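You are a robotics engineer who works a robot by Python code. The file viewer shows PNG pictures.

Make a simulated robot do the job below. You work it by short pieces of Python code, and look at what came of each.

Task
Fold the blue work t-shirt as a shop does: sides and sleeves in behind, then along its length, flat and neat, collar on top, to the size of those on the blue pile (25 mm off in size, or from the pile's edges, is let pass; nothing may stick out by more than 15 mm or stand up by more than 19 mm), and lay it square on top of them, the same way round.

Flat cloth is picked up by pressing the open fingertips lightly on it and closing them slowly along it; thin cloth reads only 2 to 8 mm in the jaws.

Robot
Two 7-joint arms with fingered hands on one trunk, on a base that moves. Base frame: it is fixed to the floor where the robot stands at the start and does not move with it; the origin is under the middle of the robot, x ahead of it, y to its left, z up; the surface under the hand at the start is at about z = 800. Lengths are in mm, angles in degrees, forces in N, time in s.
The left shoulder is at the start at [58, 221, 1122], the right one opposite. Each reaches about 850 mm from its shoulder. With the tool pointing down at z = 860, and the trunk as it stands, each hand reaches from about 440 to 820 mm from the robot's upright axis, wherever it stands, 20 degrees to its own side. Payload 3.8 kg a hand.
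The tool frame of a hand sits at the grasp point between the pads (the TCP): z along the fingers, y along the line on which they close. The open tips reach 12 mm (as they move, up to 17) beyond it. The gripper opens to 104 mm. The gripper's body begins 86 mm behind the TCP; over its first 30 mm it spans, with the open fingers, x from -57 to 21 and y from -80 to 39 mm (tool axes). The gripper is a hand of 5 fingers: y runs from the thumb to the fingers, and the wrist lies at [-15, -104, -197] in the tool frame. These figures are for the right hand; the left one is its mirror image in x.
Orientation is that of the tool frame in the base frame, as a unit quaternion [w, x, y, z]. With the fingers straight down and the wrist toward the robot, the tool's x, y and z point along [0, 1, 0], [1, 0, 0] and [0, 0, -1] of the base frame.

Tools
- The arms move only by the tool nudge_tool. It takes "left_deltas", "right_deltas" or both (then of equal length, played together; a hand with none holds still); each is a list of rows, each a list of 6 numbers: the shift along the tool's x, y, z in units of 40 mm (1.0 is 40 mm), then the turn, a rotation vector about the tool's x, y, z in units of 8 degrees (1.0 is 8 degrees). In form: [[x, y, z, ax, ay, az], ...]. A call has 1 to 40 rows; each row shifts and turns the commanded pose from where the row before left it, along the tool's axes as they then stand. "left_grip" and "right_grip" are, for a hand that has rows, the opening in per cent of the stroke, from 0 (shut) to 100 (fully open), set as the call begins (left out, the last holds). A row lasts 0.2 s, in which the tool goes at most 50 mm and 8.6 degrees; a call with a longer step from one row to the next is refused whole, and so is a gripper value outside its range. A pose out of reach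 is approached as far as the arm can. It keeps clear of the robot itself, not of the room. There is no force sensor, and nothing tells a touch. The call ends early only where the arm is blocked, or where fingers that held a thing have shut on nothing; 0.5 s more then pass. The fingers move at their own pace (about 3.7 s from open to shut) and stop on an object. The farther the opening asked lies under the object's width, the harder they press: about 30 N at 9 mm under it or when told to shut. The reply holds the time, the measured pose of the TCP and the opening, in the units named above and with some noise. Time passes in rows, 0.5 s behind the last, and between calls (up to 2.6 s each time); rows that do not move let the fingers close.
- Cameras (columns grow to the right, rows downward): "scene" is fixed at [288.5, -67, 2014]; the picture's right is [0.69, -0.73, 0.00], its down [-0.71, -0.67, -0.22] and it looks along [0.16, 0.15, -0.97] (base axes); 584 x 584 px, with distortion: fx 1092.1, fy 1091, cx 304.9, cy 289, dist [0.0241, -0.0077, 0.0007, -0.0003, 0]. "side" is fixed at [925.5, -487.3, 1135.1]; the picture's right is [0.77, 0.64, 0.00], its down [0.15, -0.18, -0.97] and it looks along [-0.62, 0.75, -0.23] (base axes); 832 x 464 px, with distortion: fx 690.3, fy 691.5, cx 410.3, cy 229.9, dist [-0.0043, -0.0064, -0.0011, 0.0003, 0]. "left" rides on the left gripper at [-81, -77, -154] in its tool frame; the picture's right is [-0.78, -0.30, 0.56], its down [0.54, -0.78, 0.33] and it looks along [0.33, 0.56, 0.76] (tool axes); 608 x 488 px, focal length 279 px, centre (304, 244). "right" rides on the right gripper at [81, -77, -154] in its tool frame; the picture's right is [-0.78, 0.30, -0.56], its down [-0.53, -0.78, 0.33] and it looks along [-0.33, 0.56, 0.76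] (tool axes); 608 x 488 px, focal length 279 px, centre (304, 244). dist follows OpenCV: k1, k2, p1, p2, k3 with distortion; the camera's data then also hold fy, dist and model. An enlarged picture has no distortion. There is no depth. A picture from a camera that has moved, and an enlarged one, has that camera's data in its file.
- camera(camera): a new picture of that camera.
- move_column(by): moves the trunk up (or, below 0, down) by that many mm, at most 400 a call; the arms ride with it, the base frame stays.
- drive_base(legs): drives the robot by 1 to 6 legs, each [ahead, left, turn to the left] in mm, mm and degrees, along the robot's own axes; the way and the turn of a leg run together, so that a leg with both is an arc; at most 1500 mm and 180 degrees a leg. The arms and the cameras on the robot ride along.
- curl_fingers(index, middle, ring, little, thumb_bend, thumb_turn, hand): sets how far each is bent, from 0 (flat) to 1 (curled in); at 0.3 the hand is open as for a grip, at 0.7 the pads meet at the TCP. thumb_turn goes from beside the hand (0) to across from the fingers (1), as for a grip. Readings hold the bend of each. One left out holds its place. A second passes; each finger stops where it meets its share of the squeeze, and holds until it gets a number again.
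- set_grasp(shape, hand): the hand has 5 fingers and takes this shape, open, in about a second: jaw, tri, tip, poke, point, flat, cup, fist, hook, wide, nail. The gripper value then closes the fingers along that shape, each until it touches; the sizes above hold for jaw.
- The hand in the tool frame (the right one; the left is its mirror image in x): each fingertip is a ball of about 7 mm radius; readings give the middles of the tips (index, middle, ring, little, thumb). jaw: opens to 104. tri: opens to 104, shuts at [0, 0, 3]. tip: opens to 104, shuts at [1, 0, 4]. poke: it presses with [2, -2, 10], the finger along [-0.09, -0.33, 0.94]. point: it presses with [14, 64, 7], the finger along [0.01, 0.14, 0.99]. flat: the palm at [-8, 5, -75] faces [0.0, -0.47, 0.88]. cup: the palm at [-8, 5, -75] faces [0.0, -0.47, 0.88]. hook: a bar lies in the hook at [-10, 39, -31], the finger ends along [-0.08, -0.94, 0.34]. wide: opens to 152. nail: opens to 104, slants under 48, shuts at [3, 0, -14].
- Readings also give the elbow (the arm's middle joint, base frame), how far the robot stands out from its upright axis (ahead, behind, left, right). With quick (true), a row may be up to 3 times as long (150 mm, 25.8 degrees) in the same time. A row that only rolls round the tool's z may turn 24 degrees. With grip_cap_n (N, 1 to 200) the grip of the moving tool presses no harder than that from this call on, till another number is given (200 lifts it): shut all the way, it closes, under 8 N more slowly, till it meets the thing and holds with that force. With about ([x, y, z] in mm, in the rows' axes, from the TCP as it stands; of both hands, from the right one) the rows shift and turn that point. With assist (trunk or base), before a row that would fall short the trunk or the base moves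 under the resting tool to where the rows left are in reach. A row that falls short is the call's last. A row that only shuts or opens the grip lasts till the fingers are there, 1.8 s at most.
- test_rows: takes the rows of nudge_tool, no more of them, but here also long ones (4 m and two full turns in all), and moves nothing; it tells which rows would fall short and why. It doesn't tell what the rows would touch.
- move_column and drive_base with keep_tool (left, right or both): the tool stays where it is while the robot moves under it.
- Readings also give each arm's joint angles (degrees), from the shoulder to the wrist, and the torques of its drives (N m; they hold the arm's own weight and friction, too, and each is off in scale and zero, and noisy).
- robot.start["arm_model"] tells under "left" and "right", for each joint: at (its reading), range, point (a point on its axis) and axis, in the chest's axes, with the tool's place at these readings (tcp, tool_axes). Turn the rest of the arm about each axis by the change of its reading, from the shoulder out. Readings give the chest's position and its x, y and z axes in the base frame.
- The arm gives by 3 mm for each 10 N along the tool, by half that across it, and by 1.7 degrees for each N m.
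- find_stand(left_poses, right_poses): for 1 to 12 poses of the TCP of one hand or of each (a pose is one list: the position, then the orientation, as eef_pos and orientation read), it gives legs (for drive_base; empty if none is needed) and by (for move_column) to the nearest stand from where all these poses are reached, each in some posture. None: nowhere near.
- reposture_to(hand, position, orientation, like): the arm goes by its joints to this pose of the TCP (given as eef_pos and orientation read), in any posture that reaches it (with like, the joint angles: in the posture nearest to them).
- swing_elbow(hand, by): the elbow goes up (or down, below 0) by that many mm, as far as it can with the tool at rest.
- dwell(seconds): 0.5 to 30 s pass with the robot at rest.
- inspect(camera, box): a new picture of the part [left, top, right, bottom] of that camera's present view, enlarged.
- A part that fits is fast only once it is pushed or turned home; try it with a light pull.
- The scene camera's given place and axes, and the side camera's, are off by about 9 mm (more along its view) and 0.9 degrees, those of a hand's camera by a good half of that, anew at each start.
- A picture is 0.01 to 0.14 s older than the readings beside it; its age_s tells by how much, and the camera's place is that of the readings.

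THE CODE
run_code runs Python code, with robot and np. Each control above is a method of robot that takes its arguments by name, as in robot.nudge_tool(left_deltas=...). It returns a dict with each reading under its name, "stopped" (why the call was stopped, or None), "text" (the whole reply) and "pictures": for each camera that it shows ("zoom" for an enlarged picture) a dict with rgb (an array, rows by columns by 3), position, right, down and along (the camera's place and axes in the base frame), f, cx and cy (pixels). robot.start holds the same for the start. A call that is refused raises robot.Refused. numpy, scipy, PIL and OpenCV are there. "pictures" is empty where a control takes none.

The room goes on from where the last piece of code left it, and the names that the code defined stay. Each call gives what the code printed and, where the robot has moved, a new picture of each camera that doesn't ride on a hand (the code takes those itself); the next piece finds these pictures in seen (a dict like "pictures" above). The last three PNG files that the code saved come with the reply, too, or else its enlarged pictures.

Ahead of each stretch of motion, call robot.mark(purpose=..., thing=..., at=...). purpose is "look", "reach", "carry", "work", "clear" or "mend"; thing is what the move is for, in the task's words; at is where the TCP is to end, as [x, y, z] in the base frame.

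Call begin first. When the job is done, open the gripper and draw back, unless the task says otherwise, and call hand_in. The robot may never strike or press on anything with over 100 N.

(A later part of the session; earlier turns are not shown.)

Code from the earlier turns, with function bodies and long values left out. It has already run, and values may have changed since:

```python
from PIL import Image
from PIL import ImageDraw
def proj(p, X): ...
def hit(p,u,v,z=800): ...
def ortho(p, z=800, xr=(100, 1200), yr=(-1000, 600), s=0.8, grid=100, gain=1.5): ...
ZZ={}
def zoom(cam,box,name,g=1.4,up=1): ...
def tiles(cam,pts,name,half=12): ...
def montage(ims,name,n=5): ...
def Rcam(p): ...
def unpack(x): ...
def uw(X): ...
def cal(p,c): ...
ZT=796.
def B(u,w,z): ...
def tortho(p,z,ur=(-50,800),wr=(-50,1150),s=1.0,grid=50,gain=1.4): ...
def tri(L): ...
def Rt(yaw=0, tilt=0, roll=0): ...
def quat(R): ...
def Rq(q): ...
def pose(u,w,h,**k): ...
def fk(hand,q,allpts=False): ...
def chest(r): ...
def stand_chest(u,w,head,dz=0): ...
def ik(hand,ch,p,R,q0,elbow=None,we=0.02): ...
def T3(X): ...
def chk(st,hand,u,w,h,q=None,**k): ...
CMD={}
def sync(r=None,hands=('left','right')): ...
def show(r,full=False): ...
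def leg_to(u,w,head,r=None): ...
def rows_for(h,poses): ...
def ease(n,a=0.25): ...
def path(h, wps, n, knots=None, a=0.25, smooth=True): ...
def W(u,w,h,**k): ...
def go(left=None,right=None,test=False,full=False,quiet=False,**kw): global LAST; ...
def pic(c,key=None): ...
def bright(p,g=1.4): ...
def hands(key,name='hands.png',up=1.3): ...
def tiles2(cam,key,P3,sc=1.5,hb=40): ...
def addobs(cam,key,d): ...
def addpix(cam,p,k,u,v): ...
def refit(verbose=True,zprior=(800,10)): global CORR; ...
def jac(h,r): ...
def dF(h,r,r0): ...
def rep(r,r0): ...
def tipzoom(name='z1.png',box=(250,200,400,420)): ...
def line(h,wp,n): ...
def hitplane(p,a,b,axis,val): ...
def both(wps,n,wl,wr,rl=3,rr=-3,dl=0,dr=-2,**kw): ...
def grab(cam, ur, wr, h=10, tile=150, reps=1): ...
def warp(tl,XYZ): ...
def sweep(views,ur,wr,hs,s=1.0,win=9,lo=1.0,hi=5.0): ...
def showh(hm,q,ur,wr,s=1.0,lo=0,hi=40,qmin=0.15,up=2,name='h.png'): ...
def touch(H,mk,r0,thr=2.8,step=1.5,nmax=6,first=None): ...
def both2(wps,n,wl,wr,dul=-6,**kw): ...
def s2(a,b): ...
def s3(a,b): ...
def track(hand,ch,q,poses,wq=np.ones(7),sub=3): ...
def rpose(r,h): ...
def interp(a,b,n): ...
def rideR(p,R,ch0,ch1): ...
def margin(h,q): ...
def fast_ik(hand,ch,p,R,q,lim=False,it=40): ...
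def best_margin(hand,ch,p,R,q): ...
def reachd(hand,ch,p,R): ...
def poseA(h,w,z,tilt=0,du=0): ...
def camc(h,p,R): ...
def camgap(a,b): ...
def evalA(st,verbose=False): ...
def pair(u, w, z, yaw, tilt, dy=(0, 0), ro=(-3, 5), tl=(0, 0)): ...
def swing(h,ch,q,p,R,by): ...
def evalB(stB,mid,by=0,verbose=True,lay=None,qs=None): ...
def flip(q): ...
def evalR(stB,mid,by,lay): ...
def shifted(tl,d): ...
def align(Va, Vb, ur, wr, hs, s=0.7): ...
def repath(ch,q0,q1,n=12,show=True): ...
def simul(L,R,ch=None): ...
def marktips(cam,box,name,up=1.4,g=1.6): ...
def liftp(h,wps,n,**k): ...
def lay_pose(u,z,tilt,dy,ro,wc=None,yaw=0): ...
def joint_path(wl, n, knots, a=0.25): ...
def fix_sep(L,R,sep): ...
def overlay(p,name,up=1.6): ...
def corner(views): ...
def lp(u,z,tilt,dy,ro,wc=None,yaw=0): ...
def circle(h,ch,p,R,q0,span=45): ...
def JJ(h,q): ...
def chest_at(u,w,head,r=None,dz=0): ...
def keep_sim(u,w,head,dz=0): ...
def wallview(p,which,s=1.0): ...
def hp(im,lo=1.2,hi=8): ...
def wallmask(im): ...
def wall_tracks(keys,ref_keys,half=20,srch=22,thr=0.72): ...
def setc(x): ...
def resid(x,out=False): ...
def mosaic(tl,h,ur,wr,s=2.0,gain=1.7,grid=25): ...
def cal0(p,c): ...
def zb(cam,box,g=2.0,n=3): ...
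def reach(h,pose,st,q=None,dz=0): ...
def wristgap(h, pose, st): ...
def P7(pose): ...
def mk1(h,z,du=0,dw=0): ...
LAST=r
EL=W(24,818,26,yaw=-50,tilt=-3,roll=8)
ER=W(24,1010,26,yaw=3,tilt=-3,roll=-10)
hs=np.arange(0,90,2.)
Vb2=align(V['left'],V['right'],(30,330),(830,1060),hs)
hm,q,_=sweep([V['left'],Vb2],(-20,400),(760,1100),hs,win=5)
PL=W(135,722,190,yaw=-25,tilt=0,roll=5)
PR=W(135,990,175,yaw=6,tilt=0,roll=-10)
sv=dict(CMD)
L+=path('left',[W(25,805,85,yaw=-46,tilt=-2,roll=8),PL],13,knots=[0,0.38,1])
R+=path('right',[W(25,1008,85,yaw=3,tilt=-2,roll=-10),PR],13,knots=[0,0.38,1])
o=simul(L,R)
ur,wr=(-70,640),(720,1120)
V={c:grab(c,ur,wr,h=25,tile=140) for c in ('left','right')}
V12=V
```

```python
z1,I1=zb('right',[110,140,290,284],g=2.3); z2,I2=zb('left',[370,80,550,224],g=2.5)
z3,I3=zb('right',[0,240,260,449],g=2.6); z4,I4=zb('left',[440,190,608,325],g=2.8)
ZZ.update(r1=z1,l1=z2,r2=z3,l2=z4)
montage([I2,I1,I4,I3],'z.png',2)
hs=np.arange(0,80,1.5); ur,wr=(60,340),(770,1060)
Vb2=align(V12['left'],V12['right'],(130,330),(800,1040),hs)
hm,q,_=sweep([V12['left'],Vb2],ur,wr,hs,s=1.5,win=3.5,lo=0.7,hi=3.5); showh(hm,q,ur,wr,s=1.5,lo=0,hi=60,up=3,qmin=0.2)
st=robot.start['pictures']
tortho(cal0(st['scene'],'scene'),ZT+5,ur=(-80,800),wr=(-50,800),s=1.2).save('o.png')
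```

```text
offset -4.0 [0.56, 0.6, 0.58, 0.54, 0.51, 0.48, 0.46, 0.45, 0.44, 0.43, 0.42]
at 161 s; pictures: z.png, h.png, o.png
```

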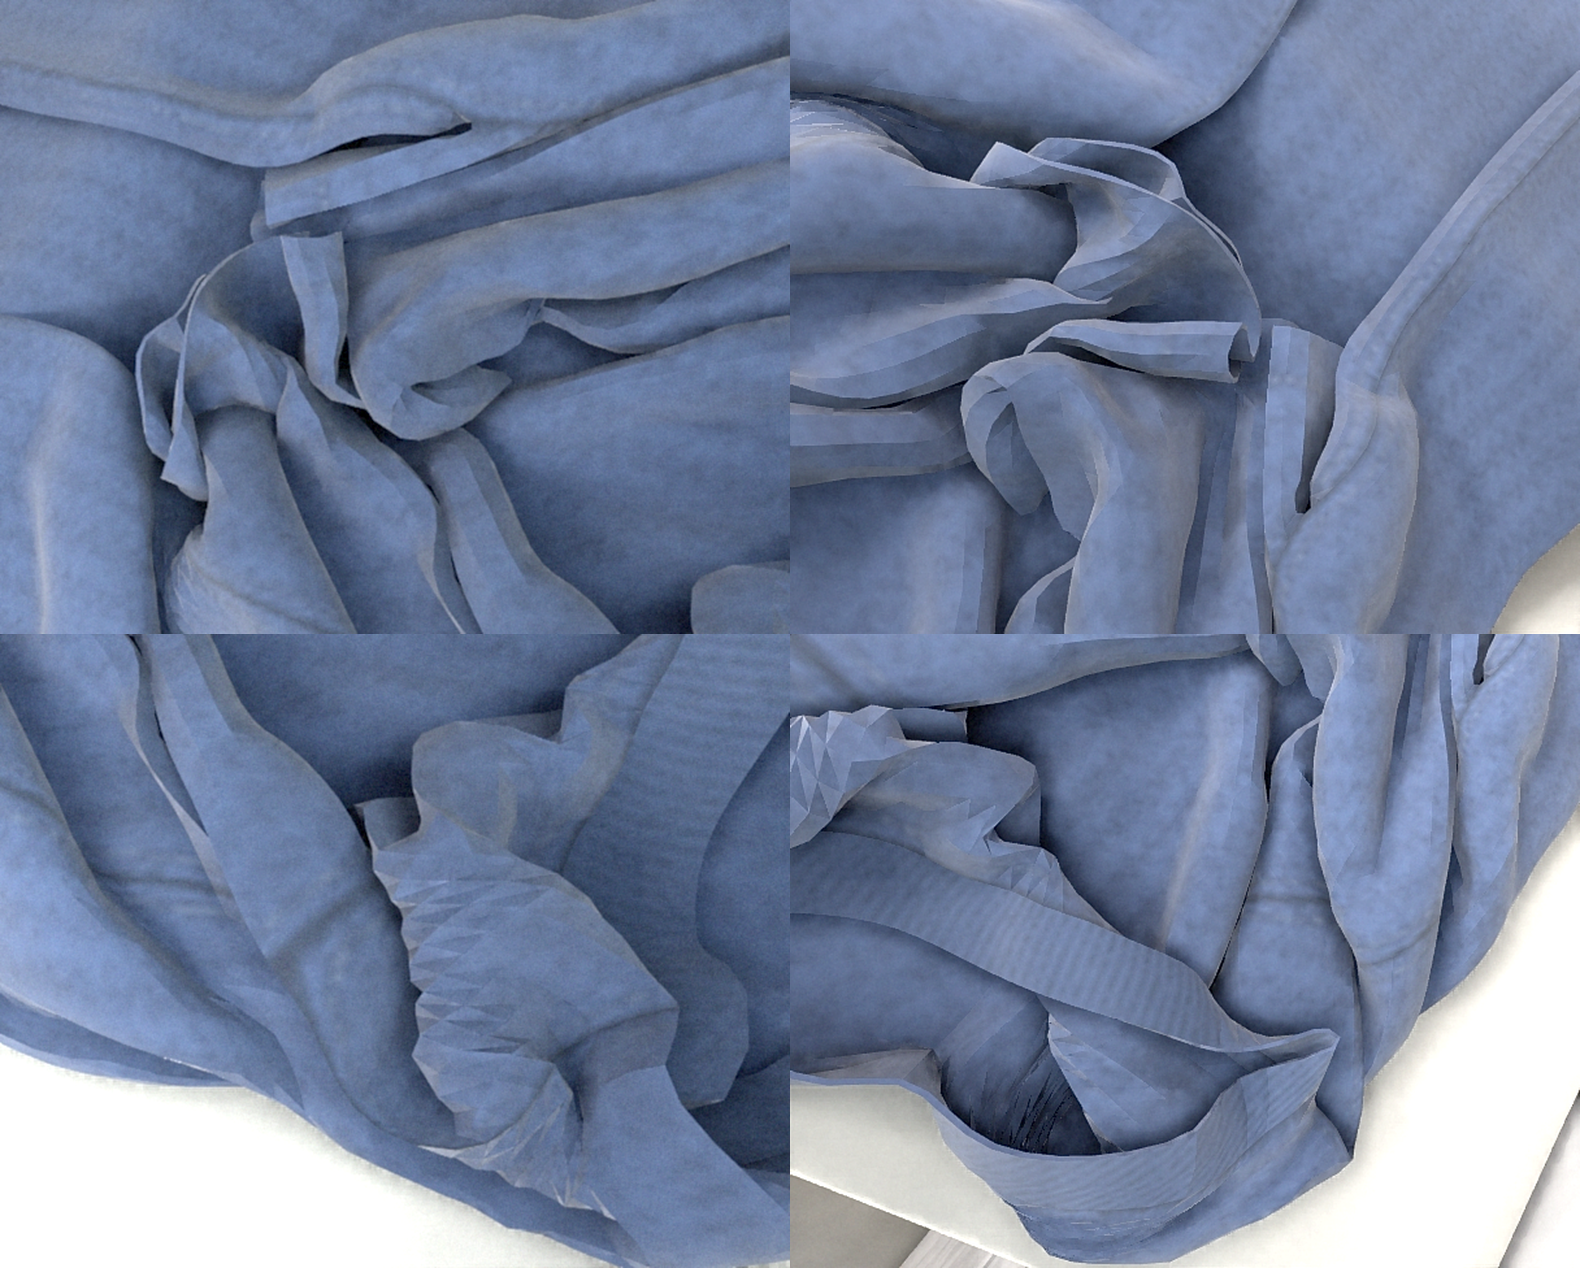

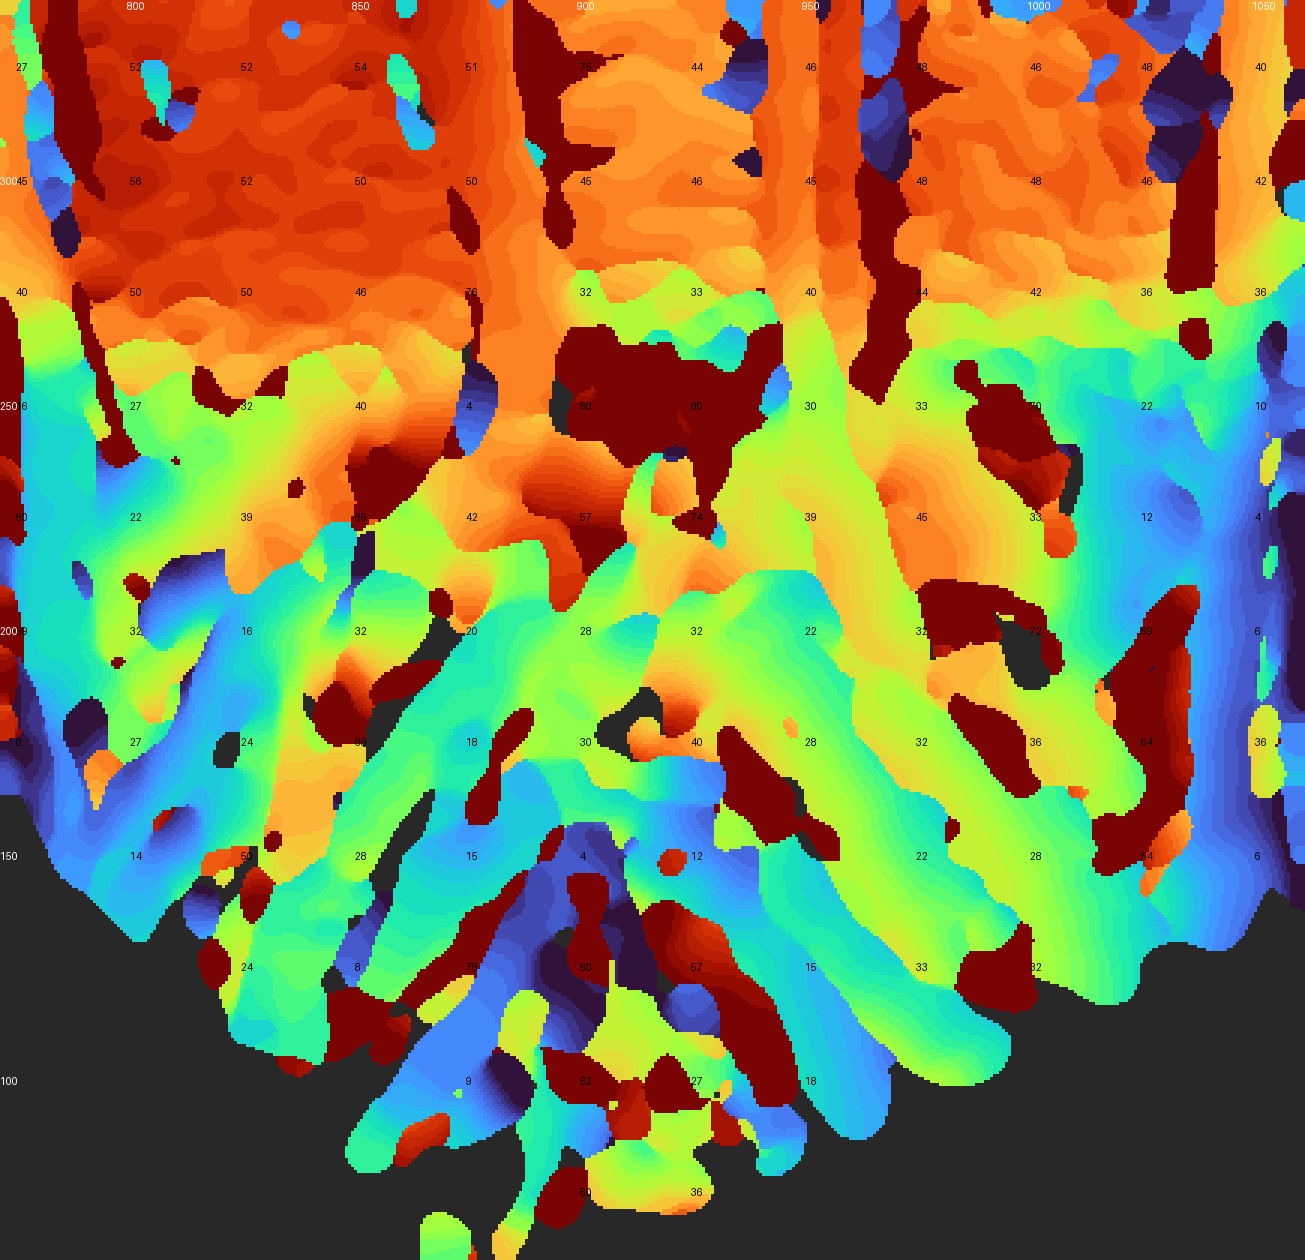

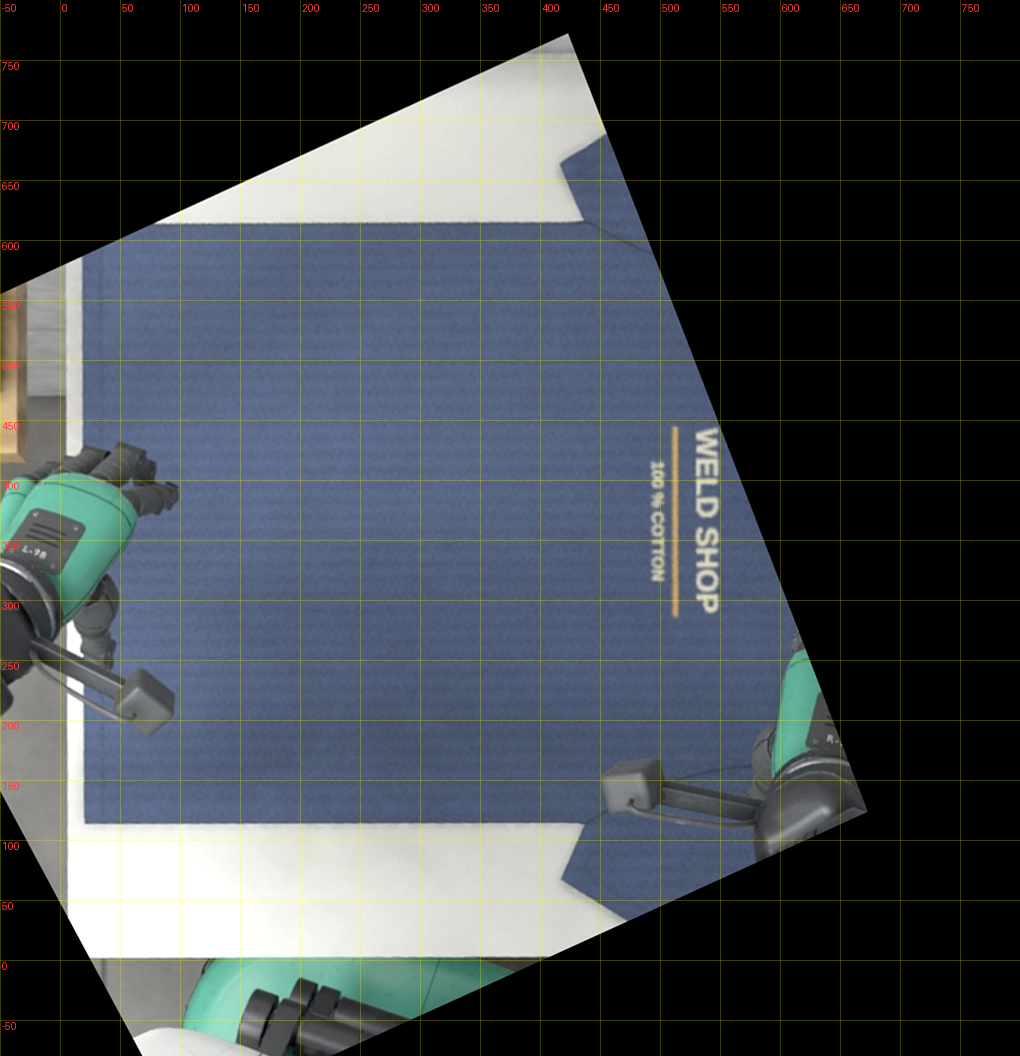

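```python
ST=(-342.7,625.6,-10.1)
PR=W(68,1000,88,yaw=33,tilt=0,roll=-24); PL=W(85,790,150,yaw=-45,tilt=-8,roll=0)
robot.mark(purpose='mend', thing='blue work t-shirt', at=[float(v) for v in PR[0]])
L=path('left',[PL],8); R=path('right',[PR],8)
print('camgap',min(camgap(a,b) for a,b in zip(L,R))); o=simul(L,R); print('wrist',o['right'][-1][3])
p_old=cal(pic('right','c12b'),'right'); z_old,I_old=zb('right',[60,310,240,454],g=2.6)
r=go(L,R,full=True)
hands('c13')
```

```text
camgap 114.49118952426885
left max err 0.0 min margin 17 end q [ 83.  16. -68. 105.  56. -90.  45.] elbow [ 36. 414. 254.] max elbow w 414
right max err 0.2 min margin 11 end q [  9.  37.  10. 131.  43. -83. -31.] elbow [-331. 1033.   96.] max elbow w 1034
wrist [ -55.9 1001.1  274.3]
t 163.4 stopped None base [-342.7  625.6] -10.1 chest z 1128.1
left [ 86.4 789.9 148.9] w=47.3 elbow [ 38. 413. 255.] err [ 1.4 -0.1 -1.1] rot [-0.1 -0.1 -0.3]
   q [83.3, 16.1, -68.8, 105.3, 56.6, -89.7, 46.0] tq [13.77, -0.98, 7.81, 1.78, -0.56, 0.57, -0.02] 
   tips [[-5.9, 31.9, 4.3], [10.6, 30.7, 4.4], [28.1, 31.0, 0.5], [42.0, 33.4, -11.3], [-0.6, -31.4, 2.8]] bend [0.52, 0.52, 0.52, 0.52, 0.51, 1.0]
right [ 69.1 998.7  87.8] w=47.5 elbow [-329. 1032.   94.] err [ 1.1 -1.3 -0.2] rot [-0.  -0.1 -0.1]
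   q [9.6, 36.5, 9.4, 131.0, 42.8, -83.8, -31.4] tq [7.3, 5.0, 4.52, 4.51, -0.12, 0.56, 0.03] 
   tips [[5.7, 30.7, 4.0], [-10.5, 30.3, 4.3], [-27.9, 31.2, -0.2], [-41.2, 33.0, -12.3], [0.6, -31.7, 3.2]] bend [0.52, 0.52, 0.52, 0.52, 0.52, 1.0]
at 163 s; pictures: scene, side, hands.png
```

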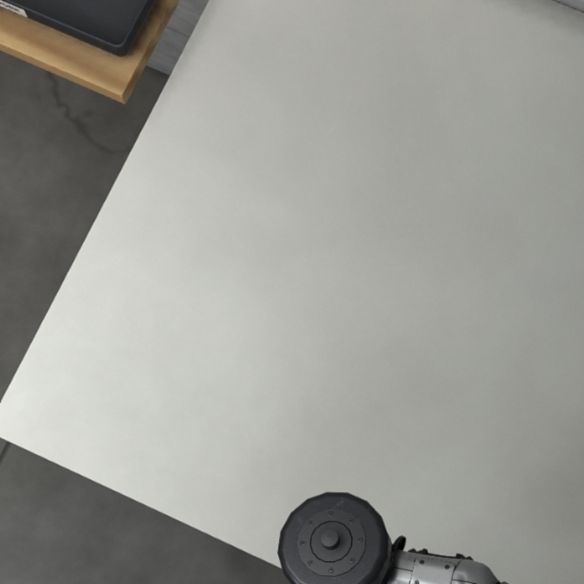

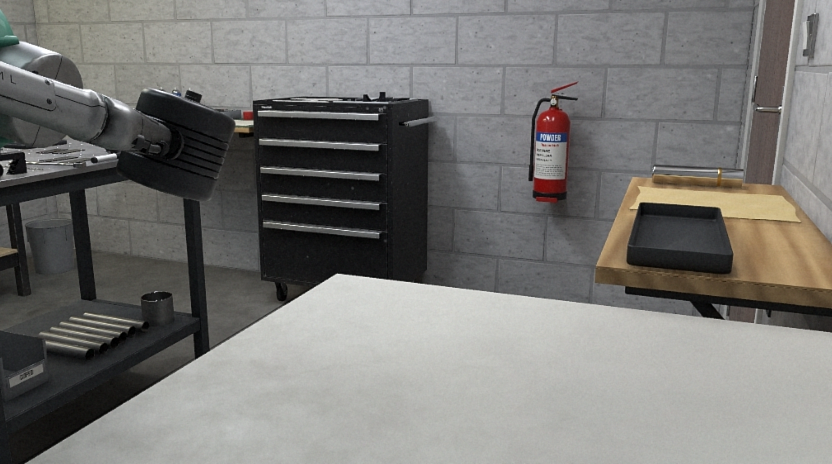

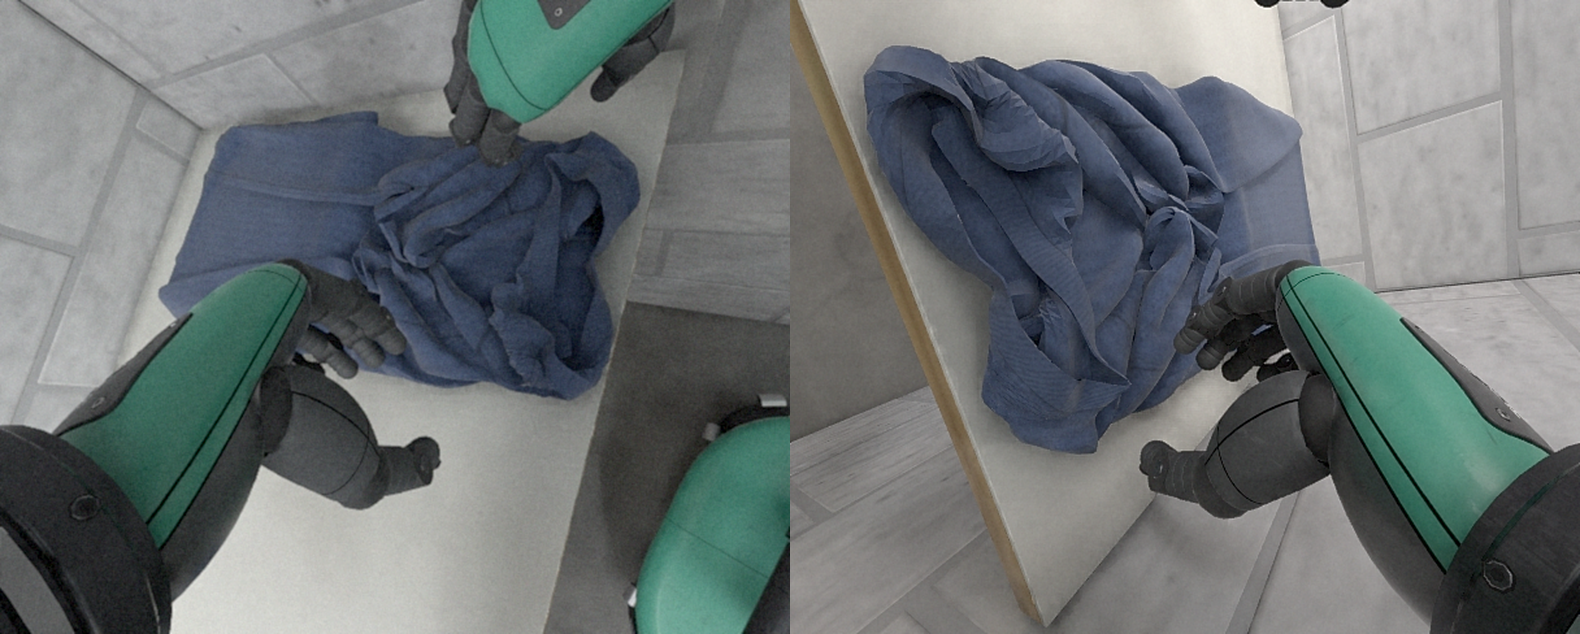

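```python
zr,Ir=zb('right',[130,220,310,364],g=2.9); zl,Il=zb('left',[390,80,520,184],g=2.9)
zr2,Ir2=zb('right',[40,20,290,221],g=2.9)
montage([Il,Ir,I_old,Ir2],'z.png',2)
print(T3(cal(zl,'left')['position']),T3(cal(zr,'right')['position']))
```

```text
[ -7.5 812.4 315.9] [-68.2 922.6 201.4]
at 163 s; pictures: z.png
```

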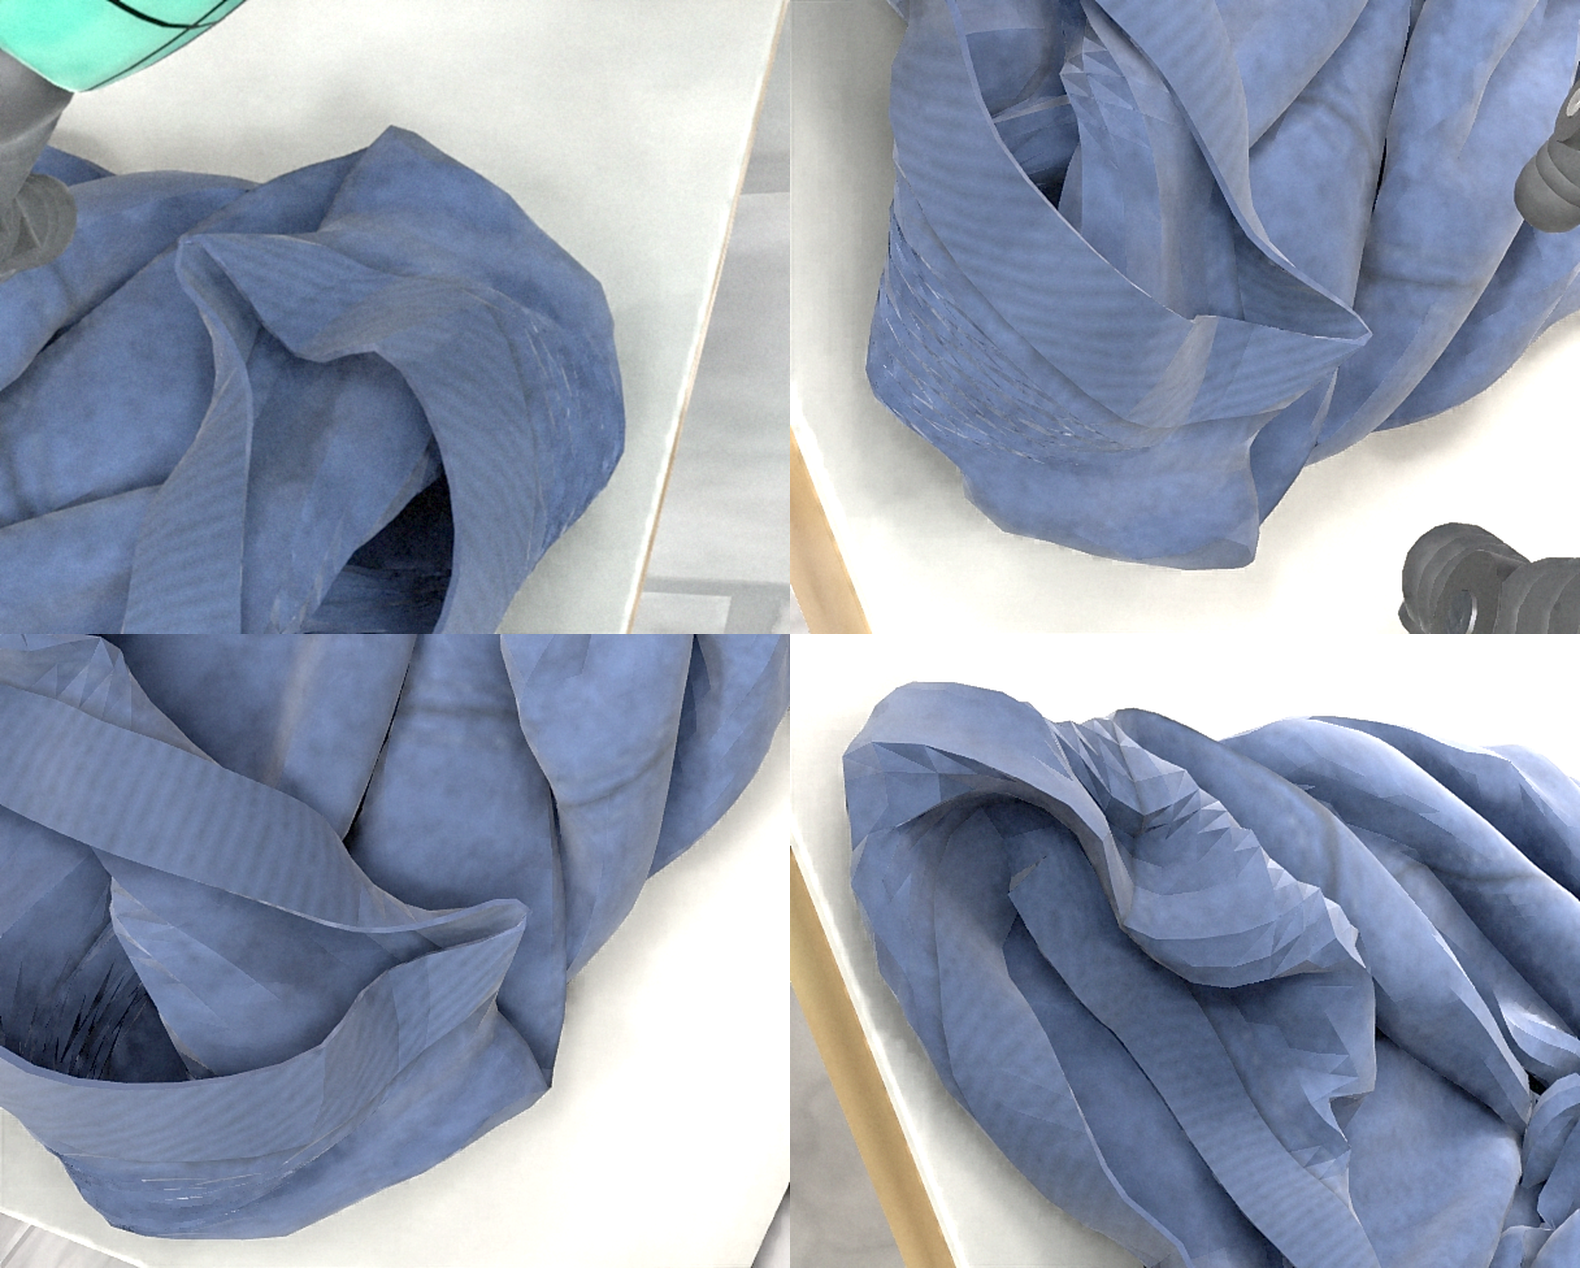

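```python
k=608/790
def t3(*obs):
    X,e=tri([(cal(z,c),x*k,y*k) for z,c,x,y in obs]); return T3(X),np.round(e,1)
print('tip',t3((zl,'left',186,240),(zr,'right',580,335),(z_old,'right',525,274)))
print('tip R only',t3((zr,'right',580,335),(z_old,'right',525,274)))
print('corner',t3((zl,'left',390,127),(zr,'right',465,562),(z_old,'right',551,453)))
print('corner R only',t3((zr,'right',465,562),(z_old,'right',551,453)))
print('seam at band',t3((zl,'left',318,232),(zr,'right',462,450),(z_old,'right',497,372)))
print('kink',t3((zl,'left',315,358),(zr,'right',412,316),(z_old,'right',372,352)))
# where the right camera sees its own fingertips, against the reckoning
p=cal(pic('right'),'right'); P0=np.array(LAST['right_eef_pos']); R0=Rq(LAST['right_orientation'])
I=bright(p,2.2).crop((230,200,380,420)).resize((600,880),Image.LANCZOS); D=ImageDraw.Draw(I)
for t in LAST['right_fingertips']:
    uv,d=proj(p,P0+R0@np.array(t)); x,y=(uv[0]-230)*4,(uv[1]-200)*4; rr=7*279/d*4; D.ellipse([x-rr,y-rr,x+rr,y+rr],outline=(255,0,0))
I.save('z.png')
```

```text
tip (array([ 80.6, 996.6,  44.3]), array([3.9, 3.3, 1.2]))
tip R only (array([ 81.5, 997.4,  46.2]), array([1.4, 1.4]))
corner (array([  57.9, 1031.5,   23.7]), array([4.6, 3.4, 1.3]))
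corner R only (array([  58.6, 1032.3,   26.4]), array([1., 1.]))
seam at band (array([  65.4, 1012.5,   22.1]), array([4.4, 4. , 1.1]))
kink (array([ 58.2, 983.7,  29.4]), array([4. , 2.8, 1.3]))
at 163 s; pictures: z.png
```

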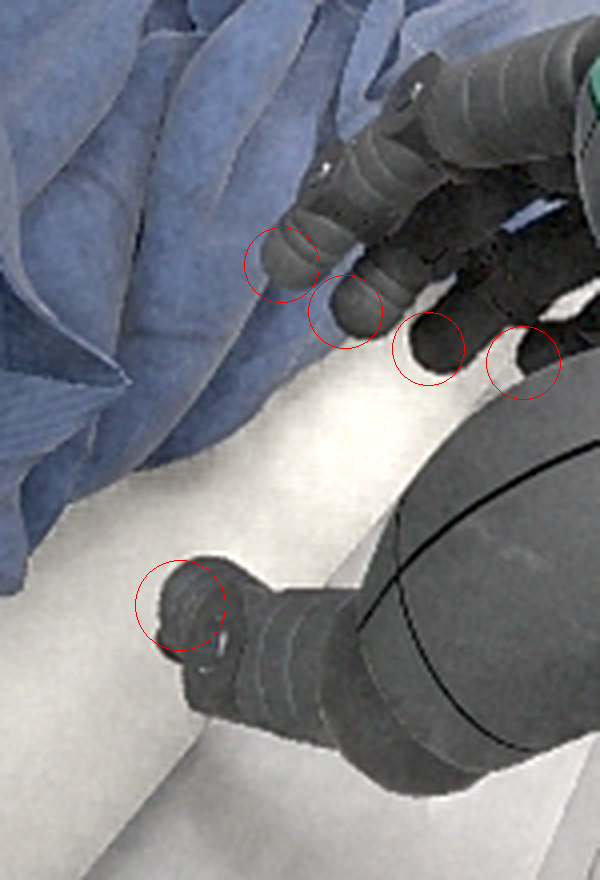

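```python
GP=W(71,999,38,yaw=33,tilt=0,roll=-24)
robot.mark(purpose='mend', thing='blue work t-shirt', at=[float(v) for v in GP[0]])
go(None,path('right',[GP],4),quiet=True)
r=go(None,[GP]*9,right_grip=0,full=True)
zr,Ir=zb('right',[150,220,370,397],g=2.9); zl,Il=zb('left',[370,40,540,176],g=2.9)
montage([Il,Ir],'z.png',2)
```

```text
t 169.0 stopped None base [-342.7  625.6] -10.1 chest z 1128.1
left [ 86.5 790.2 148.4] w=47.3 elbow [ 38. 413. 254.] err [ 1.5  0.2 -1.6] rot [-0.2 -0.2 -0.3]
   q [83.3, 16.1, -68.9, 105.2, 56.5, -89.7, 46.0] tq [14.36, -0.95, 7.85, 1.93, -0.48, 0.5, -0.07] 
   tips [[-5.9, 31.9, 4.3], [10.6, 30.7, 4.4], [28.1, 31.0, 0.5], [42.0, 33.4, -11.3], [-0.6, -31.4, 2.8]] bend [0.52, 0.52, 0.52, 0.52, 0.51, 1.0]
right [ 71.6 998.6  37.3] w=0.0 elbow [-350. 1020.   86.] err [ 0.6 -0.4 -0.7] rot [ 0.1  0.  -0.2]
   q [4.0, 34.6, 7.2, 128.0, 38.7, -75.8, -33.9] tq [6.45, 4.92, 4.9, 5.58, -0.1, 0.64, 0.04] 
   tips [[6.1, 6.6, 4.7], [-10.4, -3.6, 2.1], [-28.4, 0.1, 0.5], [-41.6, 1.1, -12.1], [-0.4, 0.6, 2.2]] bend [0.67, 0.73, 0.72, 0.72, 0.7, 1.0]
at 169 s; pictures: scene, side, z.png
```

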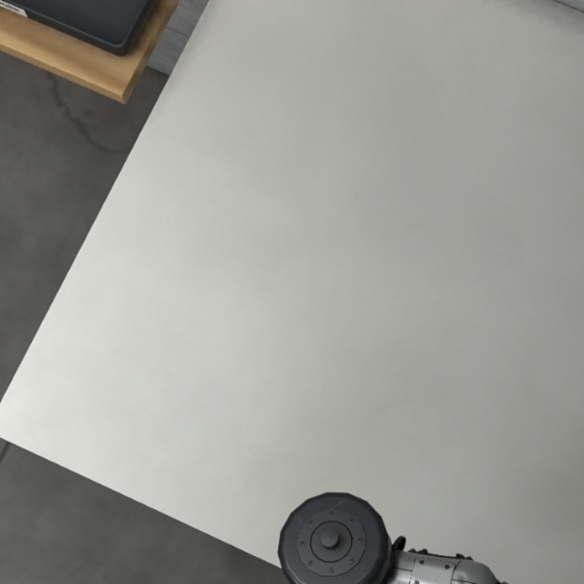

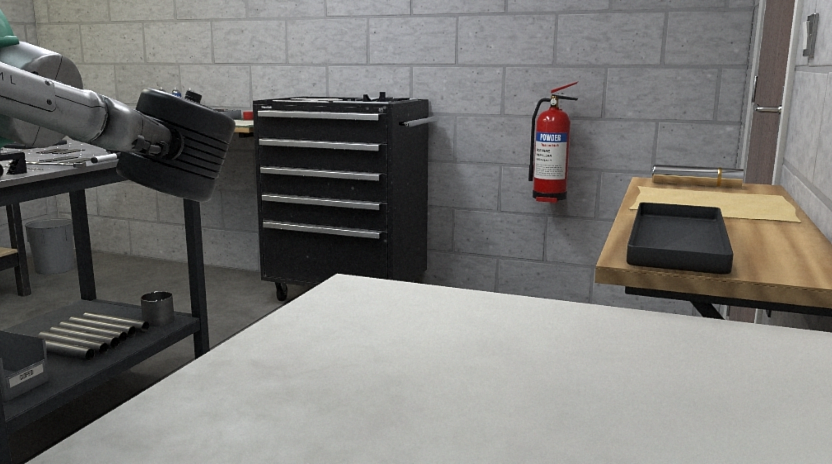

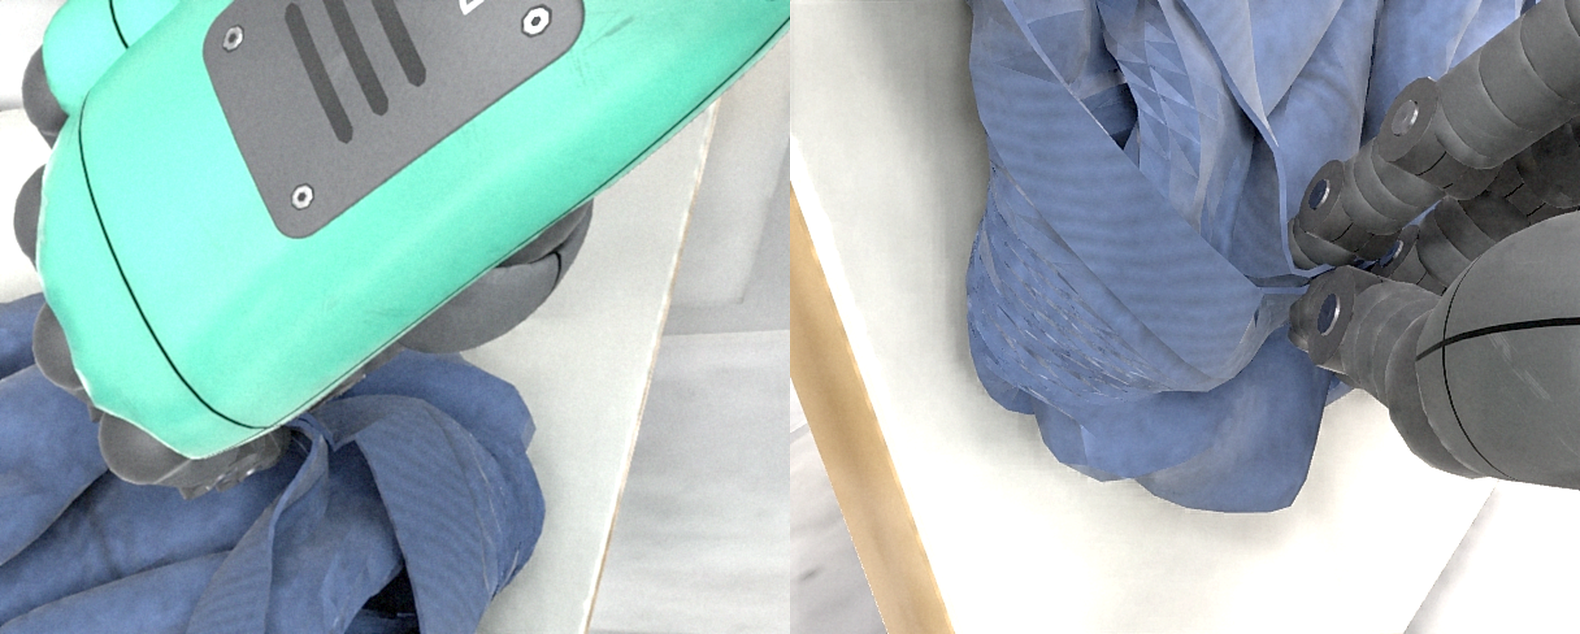

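```python
EP=W(-42,988,14,yaw=18,tilt=-8,roll=-14)
robot.mark(purpose='mend', thing='blue work t-shirt', at=[float(v) for v in EP[0]])
R=path('right',[W(30,994,68,yaw=26,tilt=-4,roll=-19),W(-25,989,45,yaw=20,tilt=-7,roll=-15),EP],10,knots=[0,0.35,0.75,1])
o=simul(None,R); print('wrist',o['right'][-1][3],'camgap',min(camgap(CMD['left'],b) for b in R))
if max(x[2][1] for x in o['right'])<1040:
    r=go(None,R,full=True)
    hands('c14')
```

```text
right max err 0.1 min margin 1 end q [-14.  29.  17. 142.  34. -87. -20.] elbow [-424.  988.   84.] max elbow w 1025
wrist [-125.   980.   221.7] camgap 176.2439563684091
t 171.3 stopped None base [-342.7  625.6] -10.1 chest z 1129.0
left [ 86.6 790.1 148.4] w=47.3 elbow [ 37. 412. 255.] err [ 1.6  0.1 -1.6] rot [-0.2 -0.2 -0.3]
   q [83.2, 16.1, -68.9, 105.2, 56.5, -89.6, 46.0] tq [14.36, -1.1, 7.87, 2.0, -0.47, 0.45, -0.06] 
   tips [[-5.9, 31.9, 4.3], [10.6, 30.7, 4.4], [28.1, 31.0, 0.5], [42.0, 33.4, -11.3], [-0.6, -31.4, 2.8]] bend [0.52, 0.52, 0.52, 0.52, 0.51, 1.0]
right [-41.1 987.5  13.5] w=0.0 elbow [-424.  987.   85.] err [ 0.9 -0.5 -0.5] rot [-0.1 -0.  -0.3]
   q [-13.6, 29.3, 16.8, 141.9, 33.9, -87.1, -19.9] tq [2.72, 4.0, 4.04, 5.89, -0.22, 0.52, -0.01] 
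   tips [[6.1, 6.6, 4.7], [-10.4, -3.6, 2.1], [-28.4, 0.1, 0.5], [-41.6, 1.1, -12.1], [-0.4, 0.6, 2.2]] bend [0.67, 0.73, 0.72, 0.72, 0.7, 1.0]
at 172 s; pictures: scene, side, hands.png
```

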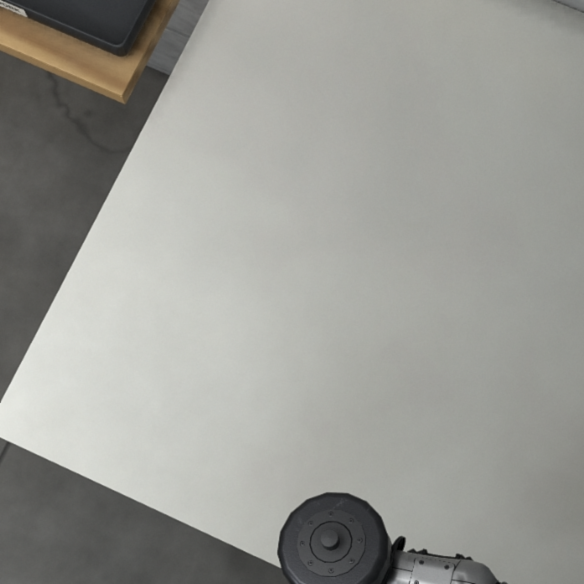

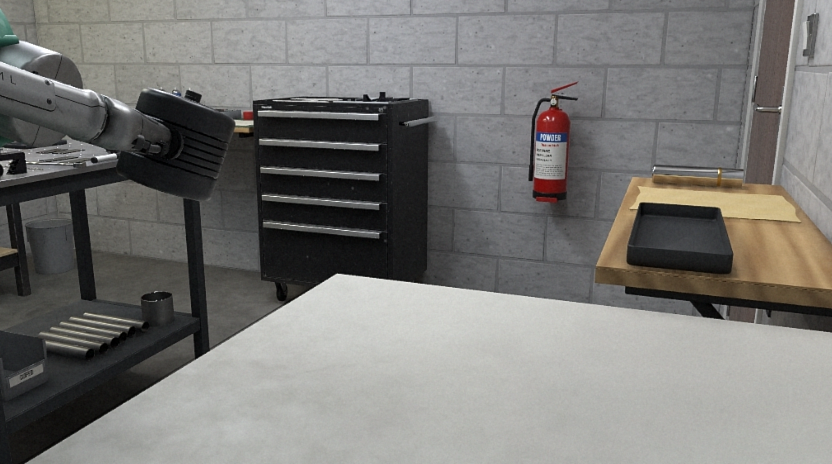

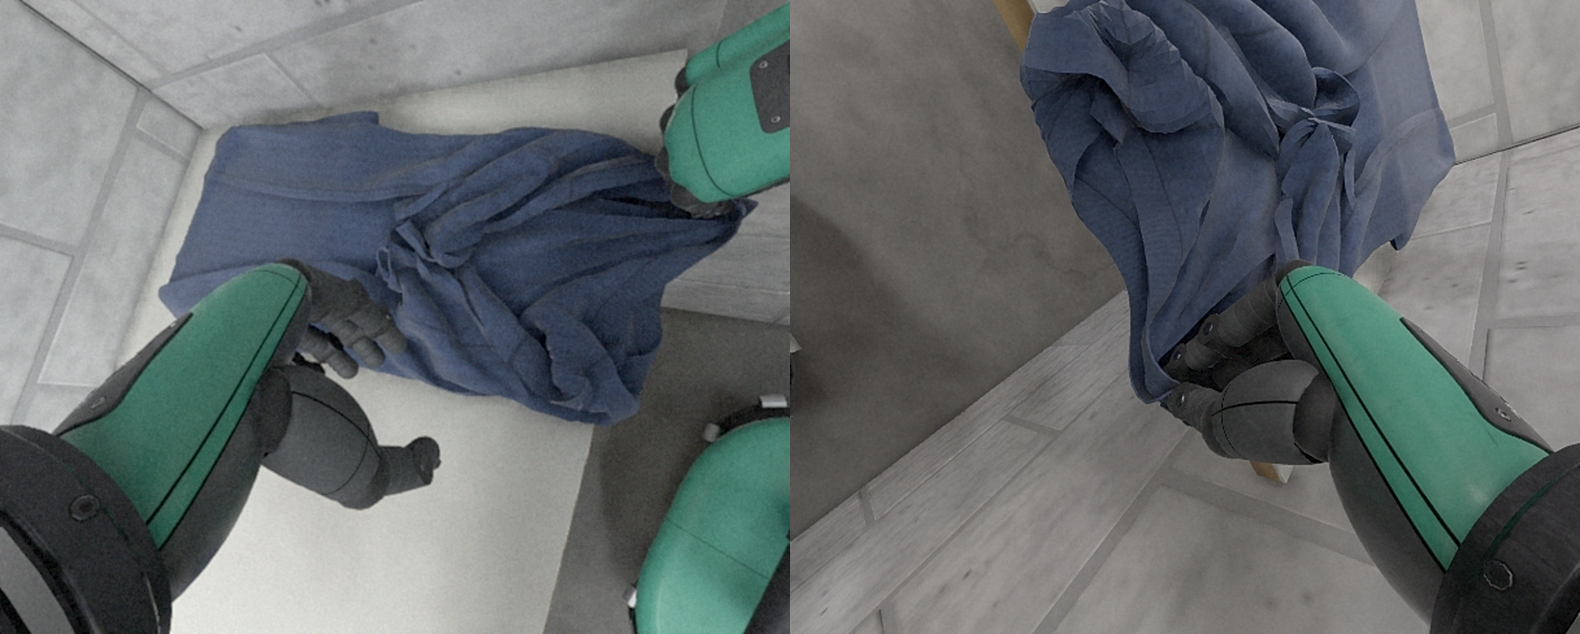

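```python
EP=W(-125,1022,-85,yaw=5,tilt=-12,roll=-6)
robot.mark(purpose='clear', thing='blue work t-shirt', at=[float(v) for v in EP[0]])
sv=dict(CMD); R=line('right',W(-52,992,15,yaw=17,tilt=-12,roll=-13),3); CMD['right']=R[-1]
R+=path('right',[W(-85,1015,8,yaw=10,tilt=-22,roll=-9),EP],9,knots=[0,0.4,1]); CMD.update(sv)
o=simul(None,R); print('wrist',o['right'][-1][3],[round(x[0][3]) for x in o['right']]); t_=robot.test_rows(right_deltas=rows_for('right',R)); print(t_['text'][:200])
if 'every row' in t_['text'] and max(x[2][1] for x in o['right'])<1040:
    r=go(None,R,right_grip=40,full=True)
    hands('c15')
    ur,wr=(-90,330),(740,1100); V={'left':grab('left',ur,wr,h=15,tile=110)}
    mosaic(V['left'],15,ur,wr,s=2.6,gain=2.6).save('o.png')
```

```text
right max err 0.1 min margin 2 end q [-31.  17.  26. 135.  33. -75. -23.] elbow [-498.  920.   99.] max elbow w 1002
wrist [-186.4 1021.6  130.1] [142, 142, 142, 141, 140, 139, 138, 139, 139, 138, 136, 135]
every row is in reach
right fingertips at the last pose, as now bent (base frame): [[351.0, -722.0, 704.0], [349.0, -741.0, 711.0], [360.0, -755.0, 714.0], [368.0, -765.0, 727.0], [348.0, -731.0, 709.
t 174.6 stopped None base [-342.7  625.6] -10.1 chest z 1128.9
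left [ 86.7 790.2 148.4] w=47.3 elbow [ 37. 412. 255.] err [ 1.7  0.2 -1.6] rot [-0.2 -0.2 -0.3]
   q [83.2, 16.1, -68.9, 105.2, 56.5, -89.6, 46.0] tq [14.45, -1.04, 7.9, 1.88, -0.46, 0.48, -0.06] 
   tips [[-5.9, 31.9, 4.3], [10.6, 30.7, 4.4], [28.1, 31.0, 0.5], [42.0, 33.4, -11.3], [-0.6, -31.4, 2.8]] bend [0.52, 0.52, 0.52, 0.52, 0.51, 1.0]
right [-124.4 1021.2  -85.6] w=39.9 elbow [-498.  921.   98.] err [ 0.6 -0.8 -0.6] rot [ 0.3 -0.1  0. ]
   q [-30.3, 16.9, 25.6, 135.0, 33.0, -75.0, -23.0] tq [-0.25, 3.4, 3.7, 6.38, -0.06, 0.37, -0.03] 
   tips [[5.6, 28.2, 3.1], [-11.9, 27.6, 4.5], [-27.3, 28.1, -0.3], [-41.9, 29.0, -11.5], [1.0, -28.7, 3.2]] bend [0.54, 0.55, 0.54, 0.54, 0.55, 1.0]
at 175 s; pictures: scene, side, hands.png, o.png
```

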